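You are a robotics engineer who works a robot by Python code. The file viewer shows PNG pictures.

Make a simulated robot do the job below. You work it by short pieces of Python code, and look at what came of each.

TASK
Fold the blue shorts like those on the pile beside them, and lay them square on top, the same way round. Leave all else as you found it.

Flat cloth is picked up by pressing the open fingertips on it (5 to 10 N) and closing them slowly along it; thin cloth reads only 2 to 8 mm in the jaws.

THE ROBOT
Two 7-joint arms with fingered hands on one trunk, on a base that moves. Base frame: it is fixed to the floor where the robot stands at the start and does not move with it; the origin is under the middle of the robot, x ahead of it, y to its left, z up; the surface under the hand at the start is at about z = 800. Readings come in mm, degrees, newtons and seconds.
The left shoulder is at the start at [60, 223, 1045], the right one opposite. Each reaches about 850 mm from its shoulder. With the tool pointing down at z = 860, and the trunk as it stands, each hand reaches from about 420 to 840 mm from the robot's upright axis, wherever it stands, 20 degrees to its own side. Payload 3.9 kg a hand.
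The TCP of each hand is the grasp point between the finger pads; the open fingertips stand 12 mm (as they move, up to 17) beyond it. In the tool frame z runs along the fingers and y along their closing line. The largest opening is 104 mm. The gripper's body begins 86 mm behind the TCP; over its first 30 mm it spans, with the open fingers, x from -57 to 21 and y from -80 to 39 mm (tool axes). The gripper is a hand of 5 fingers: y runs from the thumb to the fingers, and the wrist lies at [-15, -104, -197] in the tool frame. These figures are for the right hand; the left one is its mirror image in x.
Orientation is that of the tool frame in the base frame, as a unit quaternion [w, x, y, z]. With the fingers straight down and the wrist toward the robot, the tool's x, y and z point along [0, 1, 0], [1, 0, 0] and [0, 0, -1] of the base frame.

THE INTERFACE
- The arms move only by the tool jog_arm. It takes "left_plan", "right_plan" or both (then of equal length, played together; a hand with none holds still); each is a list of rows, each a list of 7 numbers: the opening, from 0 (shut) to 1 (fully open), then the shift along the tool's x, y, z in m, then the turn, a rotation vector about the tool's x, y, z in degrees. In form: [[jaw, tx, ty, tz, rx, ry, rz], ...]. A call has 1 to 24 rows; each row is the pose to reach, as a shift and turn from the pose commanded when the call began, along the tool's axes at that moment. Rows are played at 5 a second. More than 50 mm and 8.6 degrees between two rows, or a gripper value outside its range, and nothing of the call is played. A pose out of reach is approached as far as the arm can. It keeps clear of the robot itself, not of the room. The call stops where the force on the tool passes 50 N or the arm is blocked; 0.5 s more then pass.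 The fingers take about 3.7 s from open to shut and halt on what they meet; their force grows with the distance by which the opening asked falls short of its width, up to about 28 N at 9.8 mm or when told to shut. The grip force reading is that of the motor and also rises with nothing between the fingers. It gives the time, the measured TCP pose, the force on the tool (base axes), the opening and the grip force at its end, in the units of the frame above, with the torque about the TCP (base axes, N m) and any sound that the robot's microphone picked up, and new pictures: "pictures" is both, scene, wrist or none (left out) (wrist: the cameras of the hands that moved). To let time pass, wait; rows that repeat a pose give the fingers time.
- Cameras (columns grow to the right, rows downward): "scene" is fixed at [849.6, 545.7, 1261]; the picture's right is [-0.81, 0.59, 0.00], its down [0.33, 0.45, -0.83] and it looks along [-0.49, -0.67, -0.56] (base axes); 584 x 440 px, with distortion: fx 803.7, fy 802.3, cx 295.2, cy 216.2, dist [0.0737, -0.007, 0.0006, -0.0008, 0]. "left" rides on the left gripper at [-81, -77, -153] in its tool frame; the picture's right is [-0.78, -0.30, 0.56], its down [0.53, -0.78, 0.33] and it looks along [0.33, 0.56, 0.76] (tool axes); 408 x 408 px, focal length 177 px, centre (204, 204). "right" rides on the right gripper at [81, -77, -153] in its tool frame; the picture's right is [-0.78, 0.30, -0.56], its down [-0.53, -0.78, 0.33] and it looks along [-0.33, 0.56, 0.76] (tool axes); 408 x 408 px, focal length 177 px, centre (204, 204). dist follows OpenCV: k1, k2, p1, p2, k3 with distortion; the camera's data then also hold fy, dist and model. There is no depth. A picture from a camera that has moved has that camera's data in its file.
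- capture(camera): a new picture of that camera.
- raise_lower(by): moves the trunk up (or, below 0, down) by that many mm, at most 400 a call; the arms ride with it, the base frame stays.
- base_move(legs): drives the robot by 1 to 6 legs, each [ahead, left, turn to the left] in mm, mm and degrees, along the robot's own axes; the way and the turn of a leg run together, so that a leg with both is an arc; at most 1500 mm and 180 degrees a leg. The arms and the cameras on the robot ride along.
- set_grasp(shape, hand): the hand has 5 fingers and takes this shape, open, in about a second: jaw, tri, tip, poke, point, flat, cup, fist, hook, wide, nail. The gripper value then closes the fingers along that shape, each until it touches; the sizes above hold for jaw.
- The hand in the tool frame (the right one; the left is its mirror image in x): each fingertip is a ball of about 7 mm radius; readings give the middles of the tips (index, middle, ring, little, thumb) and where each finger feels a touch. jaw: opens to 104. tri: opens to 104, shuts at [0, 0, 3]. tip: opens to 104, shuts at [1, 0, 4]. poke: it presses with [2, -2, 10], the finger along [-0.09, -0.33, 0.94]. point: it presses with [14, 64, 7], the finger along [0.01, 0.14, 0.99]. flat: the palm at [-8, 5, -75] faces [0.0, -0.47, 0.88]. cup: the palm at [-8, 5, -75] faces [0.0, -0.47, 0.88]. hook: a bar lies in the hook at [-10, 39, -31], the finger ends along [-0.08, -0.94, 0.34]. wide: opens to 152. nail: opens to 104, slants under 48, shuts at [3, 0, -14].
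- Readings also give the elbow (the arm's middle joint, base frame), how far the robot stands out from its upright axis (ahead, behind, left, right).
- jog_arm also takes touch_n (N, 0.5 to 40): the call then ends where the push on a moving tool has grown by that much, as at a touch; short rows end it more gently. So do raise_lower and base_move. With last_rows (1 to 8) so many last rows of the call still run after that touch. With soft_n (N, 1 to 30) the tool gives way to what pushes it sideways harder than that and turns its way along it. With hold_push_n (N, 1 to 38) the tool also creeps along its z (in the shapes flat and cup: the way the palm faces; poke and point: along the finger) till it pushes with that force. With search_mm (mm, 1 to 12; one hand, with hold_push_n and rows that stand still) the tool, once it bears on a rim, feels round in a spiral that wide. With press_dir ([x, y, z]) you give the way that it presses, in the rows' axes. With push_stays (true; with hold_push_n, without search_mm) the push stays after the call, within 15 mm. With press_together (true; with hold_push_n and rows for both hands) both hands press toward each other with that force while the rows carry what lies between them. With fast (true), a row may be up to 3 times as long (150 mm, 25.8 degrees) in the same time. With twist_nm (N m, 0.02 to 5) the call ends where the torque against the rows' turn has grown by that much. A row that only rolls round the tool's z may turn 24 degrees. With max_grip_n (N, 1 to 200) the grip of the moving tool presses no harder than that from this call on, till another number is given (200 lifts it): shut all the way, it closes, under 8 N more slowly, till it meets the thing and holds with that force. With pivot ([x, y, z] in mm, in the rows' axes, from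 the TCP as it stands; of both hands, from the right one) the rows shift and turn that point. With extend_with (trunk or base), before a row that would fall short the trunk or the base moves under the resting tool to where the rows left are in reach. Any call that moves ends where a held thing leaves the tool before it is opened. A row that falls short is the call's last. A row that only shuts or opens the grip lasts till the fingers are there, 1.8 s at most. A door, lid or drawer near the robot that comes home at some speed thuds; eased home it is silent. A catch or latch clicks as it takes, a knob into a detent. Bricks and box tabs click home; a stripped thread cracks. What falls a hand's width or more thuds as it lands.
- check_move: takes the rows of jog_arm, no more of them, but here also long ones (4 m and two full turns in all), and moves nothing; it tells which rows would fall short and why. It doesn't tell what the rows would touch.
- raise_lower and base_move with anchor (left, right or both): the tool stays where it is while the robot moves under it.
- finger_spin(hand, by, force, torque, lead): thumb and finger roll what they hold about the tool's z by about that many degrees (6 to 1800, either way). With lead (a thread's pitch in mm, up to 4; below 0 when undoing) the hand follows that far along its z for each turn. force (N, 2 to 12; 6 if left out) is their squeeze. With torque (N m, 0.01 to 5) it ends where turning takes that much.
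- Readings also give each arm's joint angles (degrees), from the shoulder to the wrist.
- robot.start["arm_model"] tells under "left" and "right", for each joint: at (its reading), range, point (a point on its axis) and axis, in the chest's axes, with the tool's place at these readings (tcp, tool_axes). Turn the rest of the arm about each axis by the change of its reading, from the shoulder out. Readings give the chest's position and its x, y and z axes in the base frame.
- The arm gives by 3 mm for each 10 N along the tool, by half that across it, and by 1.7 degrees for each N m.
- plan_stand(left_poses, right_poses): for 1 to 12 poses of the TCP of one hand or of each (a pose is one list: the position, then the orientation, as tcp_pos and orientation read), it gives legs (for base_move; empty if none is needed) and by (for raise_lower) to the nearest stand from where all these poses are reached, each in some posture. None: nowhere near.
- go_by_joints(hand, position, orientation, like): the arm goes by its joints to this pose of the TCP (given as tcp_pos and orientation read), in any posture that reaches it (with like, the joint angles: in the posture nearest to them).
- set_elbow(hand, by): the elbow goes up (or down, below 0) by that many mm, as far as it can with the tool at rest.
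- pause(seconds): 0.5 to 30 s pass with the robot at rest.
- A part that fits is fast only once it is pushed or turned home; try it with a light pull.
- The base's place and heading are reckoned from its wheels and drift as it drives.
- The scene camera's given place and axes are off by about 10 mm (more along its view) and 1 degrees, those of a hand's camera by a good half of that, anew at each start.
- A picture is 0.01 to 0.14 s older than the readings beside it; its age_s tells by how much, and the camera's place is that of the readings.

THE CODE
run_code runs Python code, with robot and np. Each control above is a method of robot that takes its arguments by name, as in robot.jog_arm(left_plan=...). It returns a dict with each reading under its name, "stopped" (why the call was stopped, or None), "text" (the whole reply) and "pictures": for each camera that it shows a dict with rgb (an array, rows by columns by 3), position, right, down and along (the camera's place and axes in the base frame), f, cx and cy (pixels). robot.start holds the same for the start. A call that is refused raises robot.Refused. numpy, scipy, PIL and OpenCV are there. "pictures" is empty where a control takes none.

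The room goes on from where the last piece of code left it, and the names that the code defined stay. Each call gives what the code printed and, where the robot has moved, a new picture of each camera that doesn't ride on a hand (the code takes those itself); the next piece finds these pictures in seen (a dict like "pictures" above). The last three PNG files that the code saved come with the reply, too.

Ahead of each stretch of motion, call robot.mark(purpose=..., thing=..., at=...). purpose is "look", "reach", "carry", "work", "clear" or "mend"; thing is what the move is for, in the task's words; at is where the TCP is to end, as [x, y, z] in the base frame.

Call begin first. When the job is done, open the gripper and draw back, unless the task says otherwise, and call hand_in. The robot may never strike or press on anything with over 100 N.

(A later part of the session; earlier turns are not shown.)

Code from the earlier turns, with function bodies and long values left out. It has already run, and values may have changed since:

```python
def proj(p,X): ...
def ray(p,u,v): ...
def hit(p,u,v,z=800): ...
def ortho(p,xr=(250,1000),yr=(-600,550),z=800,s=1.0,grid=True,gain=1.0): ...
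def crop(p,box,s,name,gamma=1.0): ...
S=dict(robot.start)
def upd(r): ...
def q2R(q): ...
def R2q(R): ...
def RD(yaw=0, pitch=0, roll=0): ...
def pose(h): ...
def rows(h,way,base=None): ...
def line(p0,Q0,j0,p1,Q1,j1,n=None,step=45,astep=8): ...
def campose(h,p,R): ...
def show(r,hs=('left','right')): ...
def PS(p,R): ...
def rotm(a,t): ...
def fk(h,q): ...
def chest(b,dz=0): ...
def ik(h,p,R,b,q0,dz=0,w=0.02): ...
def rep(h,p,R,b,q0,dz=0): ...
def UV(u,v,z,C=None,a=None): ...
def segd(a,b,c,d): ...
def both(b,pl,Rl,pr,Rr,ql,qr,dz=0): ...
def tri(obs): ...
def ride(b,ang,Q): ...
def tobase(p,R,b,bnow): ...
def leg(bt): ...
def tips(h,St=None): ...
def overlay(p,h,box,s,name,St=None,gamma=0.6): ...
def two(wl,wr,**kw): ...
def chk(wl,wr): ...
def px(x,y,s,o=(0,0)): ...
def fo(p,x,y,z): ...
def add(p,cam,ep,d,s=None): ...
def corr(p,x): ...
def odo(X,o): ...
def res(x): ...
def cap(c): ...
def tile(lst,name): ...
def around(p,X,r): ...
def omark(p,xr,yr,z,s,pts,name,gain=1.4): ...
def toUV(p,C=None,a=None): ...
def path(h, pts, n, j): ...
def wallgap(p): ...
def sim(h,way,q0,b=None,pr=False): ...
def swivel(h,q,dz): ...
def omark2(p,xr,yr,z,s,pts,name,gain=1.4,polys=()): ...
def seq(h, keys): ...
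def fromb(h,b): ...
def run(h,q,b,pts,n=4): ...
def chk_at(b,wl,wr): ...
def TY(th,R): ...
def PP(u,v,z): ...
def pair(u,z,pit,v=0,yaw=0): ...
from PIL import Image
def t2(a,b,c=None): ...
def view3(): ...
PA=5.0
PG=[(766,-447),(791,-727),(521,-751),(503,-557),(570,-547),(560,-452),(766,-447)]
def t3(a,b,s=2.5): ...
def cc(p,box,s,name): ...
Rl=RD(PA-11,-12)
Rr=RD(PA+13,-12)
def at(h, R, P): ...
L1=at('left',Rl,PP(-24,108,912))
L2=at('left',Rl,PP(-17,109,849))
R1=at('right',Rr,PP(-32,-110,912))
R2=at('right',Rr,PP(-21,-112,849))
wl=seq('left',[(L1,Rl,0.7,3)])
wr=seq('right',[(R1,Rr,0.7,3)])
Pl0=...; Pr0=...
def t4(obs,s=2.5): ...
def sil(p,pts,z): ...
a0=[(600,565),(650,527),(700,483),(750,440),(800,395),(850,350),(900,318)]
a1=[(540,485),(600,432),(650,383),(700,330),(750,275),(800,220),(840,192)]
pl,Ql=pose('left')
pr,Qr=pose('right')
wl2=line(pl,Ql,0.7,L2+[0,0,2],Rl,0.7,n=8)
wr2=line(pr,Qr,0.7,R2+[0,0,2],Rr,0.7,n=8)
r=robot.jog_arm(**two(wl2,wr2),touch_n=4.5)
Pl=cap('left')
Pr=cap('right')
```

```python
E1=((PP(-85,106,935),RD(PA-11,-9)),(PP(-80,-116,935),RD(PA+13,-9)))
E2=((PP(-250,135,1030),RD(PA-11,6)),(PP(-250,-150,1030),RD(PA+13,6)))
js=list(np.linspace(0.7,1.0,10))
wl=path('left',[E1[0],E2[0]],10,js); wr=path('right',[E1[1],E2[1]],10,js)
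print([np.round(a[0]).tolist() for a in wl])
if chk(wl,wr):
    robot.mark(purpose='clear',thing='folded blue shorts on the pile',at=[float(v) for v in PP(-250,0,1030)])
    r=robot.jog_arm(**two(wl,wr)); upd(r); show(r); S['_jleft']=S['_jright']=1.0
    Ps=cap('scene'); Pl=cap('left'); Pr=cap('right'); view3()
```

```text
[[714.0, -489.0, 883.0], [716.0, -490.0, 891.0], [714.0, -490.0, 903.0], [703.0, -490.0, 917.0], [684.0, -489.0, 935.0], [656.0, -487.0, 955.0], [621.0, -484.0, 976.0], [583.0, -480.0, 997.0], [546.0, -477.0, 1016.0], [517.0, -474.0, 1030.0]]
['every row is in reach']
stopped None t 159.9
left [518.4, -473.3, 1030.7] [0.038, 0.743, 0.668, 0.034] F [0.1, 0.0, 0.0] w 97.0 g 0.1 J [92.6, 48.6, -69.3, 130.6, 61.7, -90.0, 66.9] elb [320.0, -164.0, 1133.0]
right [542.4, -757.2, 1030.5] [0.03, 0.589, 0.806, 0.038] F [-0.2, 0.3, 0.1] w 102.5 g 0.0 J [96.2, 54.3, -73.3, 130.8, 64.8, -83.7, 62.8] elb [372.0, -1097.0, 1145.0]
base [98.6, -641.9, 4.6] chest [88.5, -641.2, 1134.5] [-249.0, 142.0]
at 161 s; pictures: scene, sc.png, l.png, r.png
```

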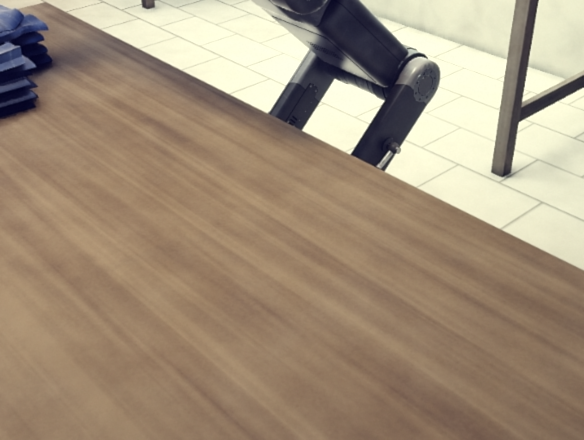

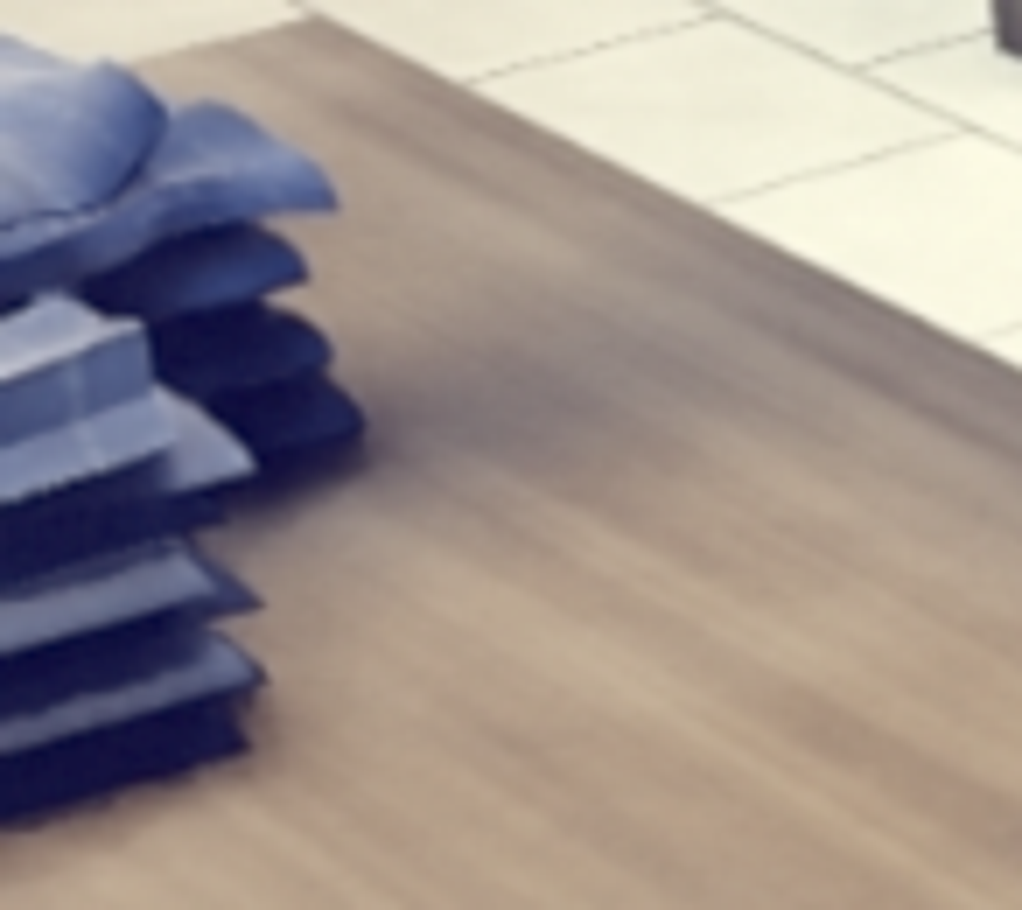

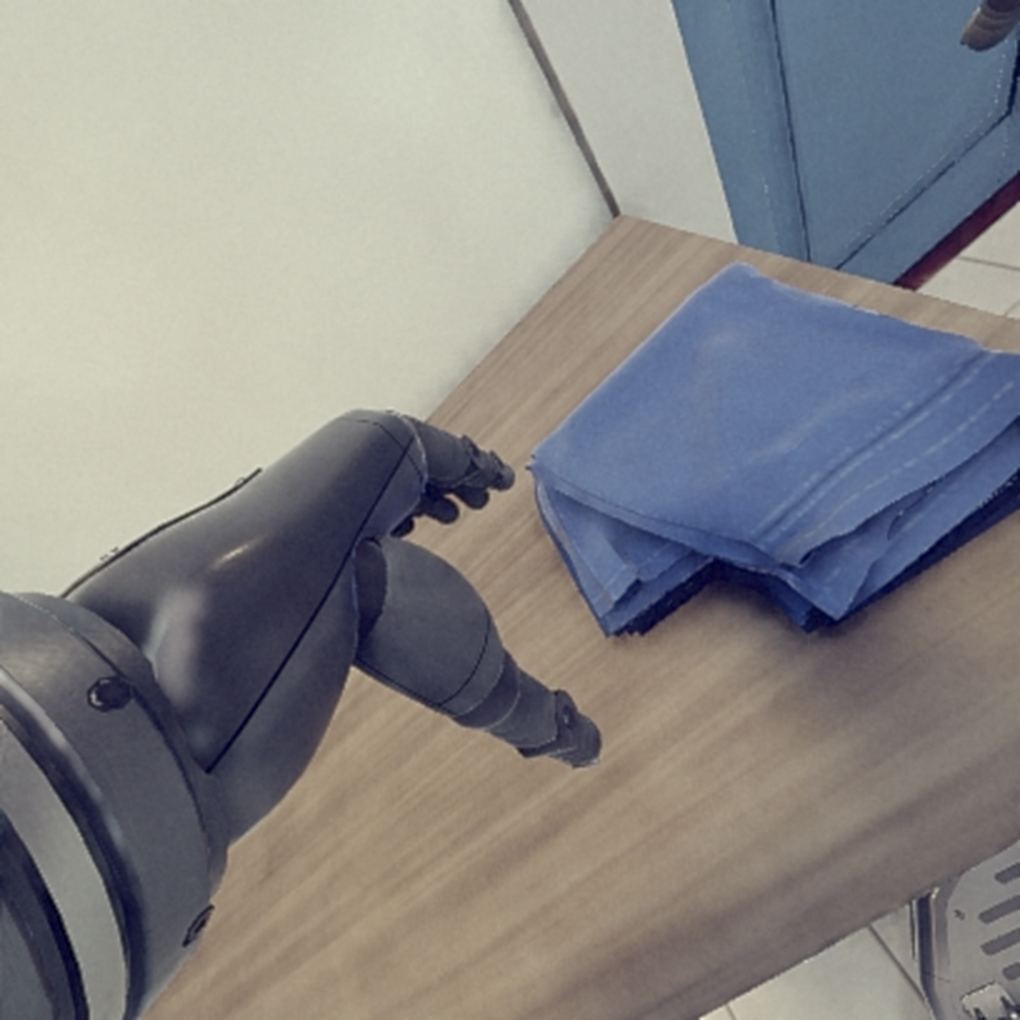

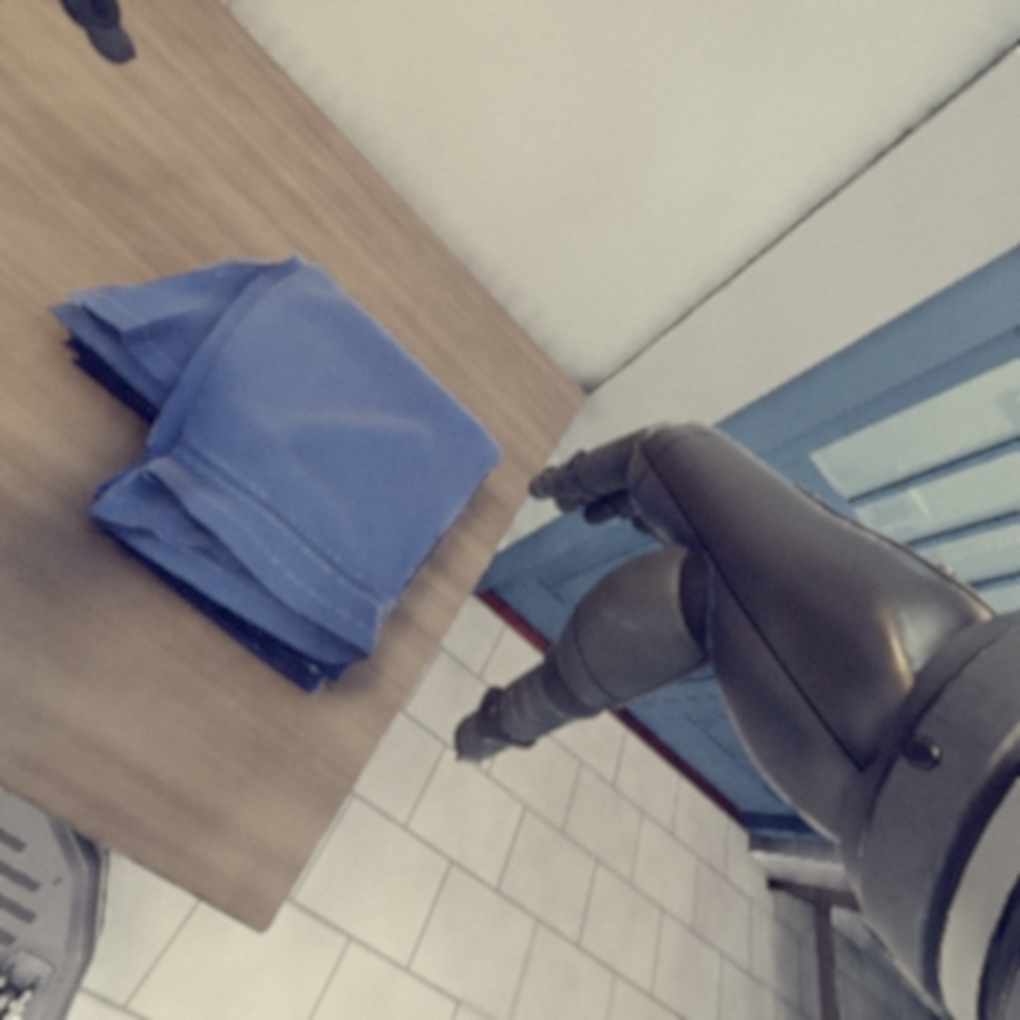

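```python
cc(Pl,(200,95,408,265),5,'l.png'); cc(Pr,(10,90,215,285),5,'r.png')
a=omark2(Pl,(450,830),(-800,-400),855,1.8,[],None,gain=1.3,polys=[PG]); b=omark2(Pr,(450,830),(-800,-400),855,1.8,[],None,gain=1.3,polys=[PG])
im=Image.new('RGB',(a.width*2,a.height)); im.paste(a,(0,0)); im.paste(b,(a.width,0)); im.save('v.png')
```

```text
at 161 s; pictures: l.png, r.png, v.png
```

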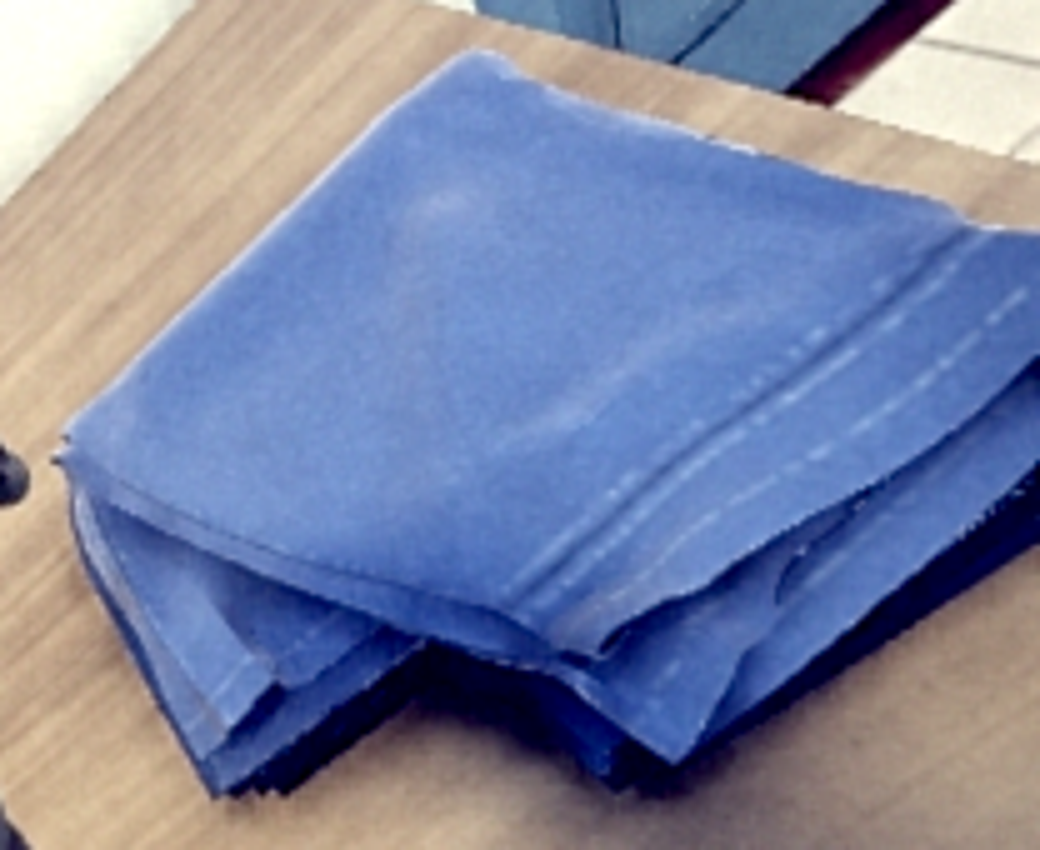

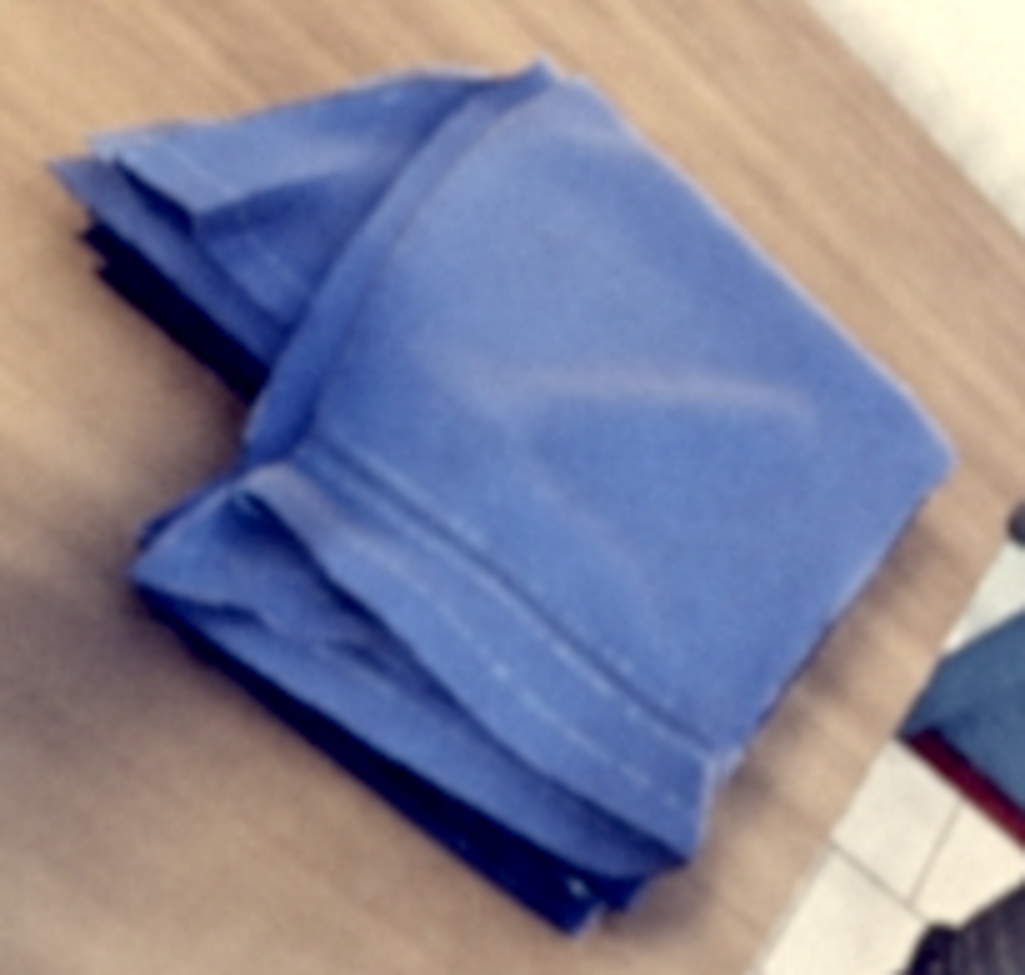

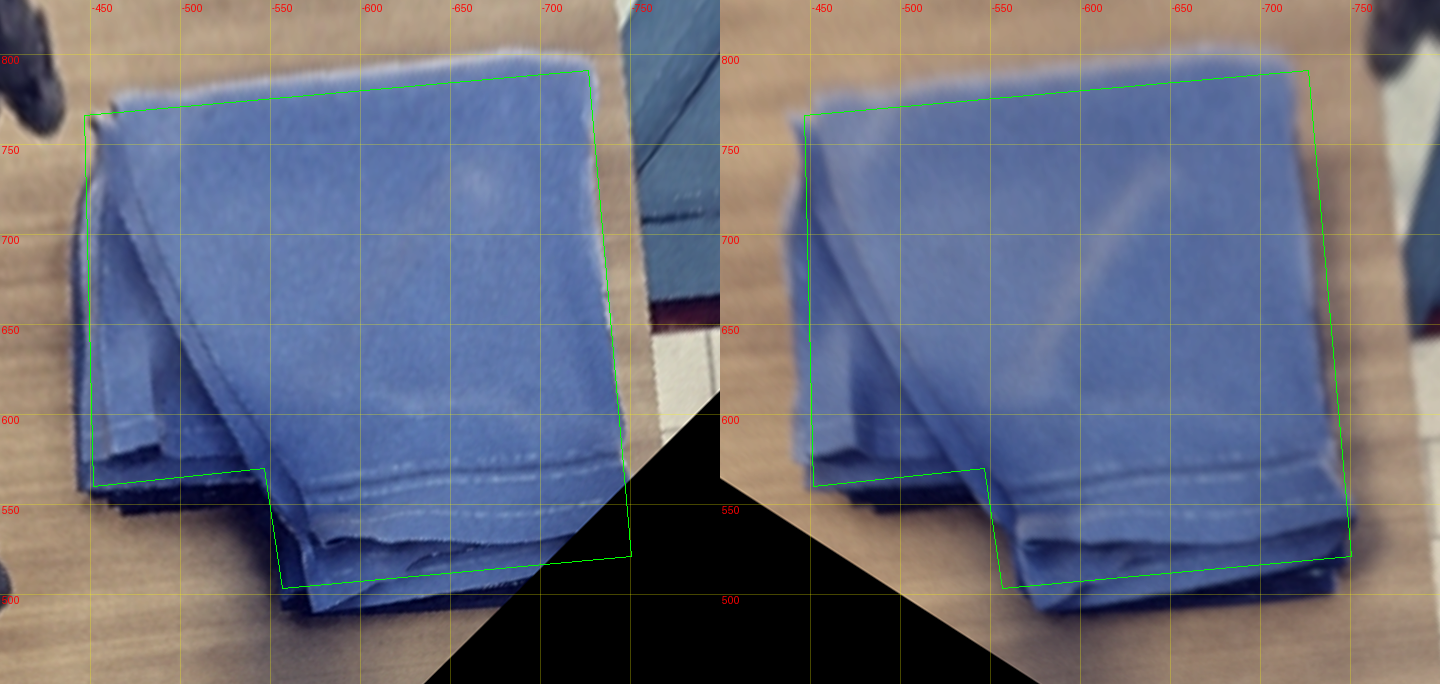

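```python
oL=(200,95); oR=(10,90)
def t5(nm,a,b):
    obs=[(Pl,px(*a,5,oL)),(Pr,px(*b,5,oR))]
    X=tri(obs); print(nm,np.round(X),[np.round(proj(p,X)[0]-uv,1).tolist() for p,uv in obs]); return X
t5('fold L inner',(55,460),(543,58)); t5('fold R',(480,48),(952,458))
t5('hem low',(215,795),(50,167)); t5('hem up',(205,757),(92,143)); t5('hem ridge',(277,680),(195,215))
t5('waist L inner',(675,763),(133,578)); t5('waist L top',(603,655),(243,490)); t5('band R',(975,228),(718,762))
t5('pile hem',(262,795),(82,237)); t5('pile hem bottom',(285,795),(98,270))
for z in (845,855): print('waist R',np.round(hit(Pr,*px(693,858,5,oR),z)))
print('pile waist R bottom',np.round(hit(Pr,*px(578,932,5,oR),803)))
```

```text
fold L inner [ 740. -458.  876.] [[-0.2, -0.3], [-0.3, 0.3]]
fold R [ 757. -713.  886.] [[-0.2, -0.3], [-0.3, 0.2]]
hem low [ 562. -442.  847.] [[0.0, 0.0], [0.0, -0.0]]
hem up [ 569. -451.  865.] [[-0.1, -0.1], [-0.2, 0.1]]
hem ridge [ 570. -493.  879.] [[0.2, 0.2], [0.3, -0.2]]
waist L inner [ 492. -575.  848.] [[-0.3, -0.3], [-0.4, 0.2]]
waist L top [ 520. -578.  878.] [[-0.5, -0.5], [-0.7, 0.4]]
band R [ 569. -735.  870.] [[-0.0, -0.0], [-0.0, -0.0]]
pile hem [ 561. -454.  826.] [[-0.1, -0.2], [-0.3, 0.1]]
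pile hem bottom [ 560. -459.  815.] [[-0.2, -0.3], [-0.5, 0.2]]
waist R [ 548. -755.  845.]
waist R [ 545. -753.  855.]
pile waist R bottom [ 516. -748.  803.]
at 161 s; pictures: none, as the robot has not moved
```

Request:
hand_in()

```text
Handed in.
```

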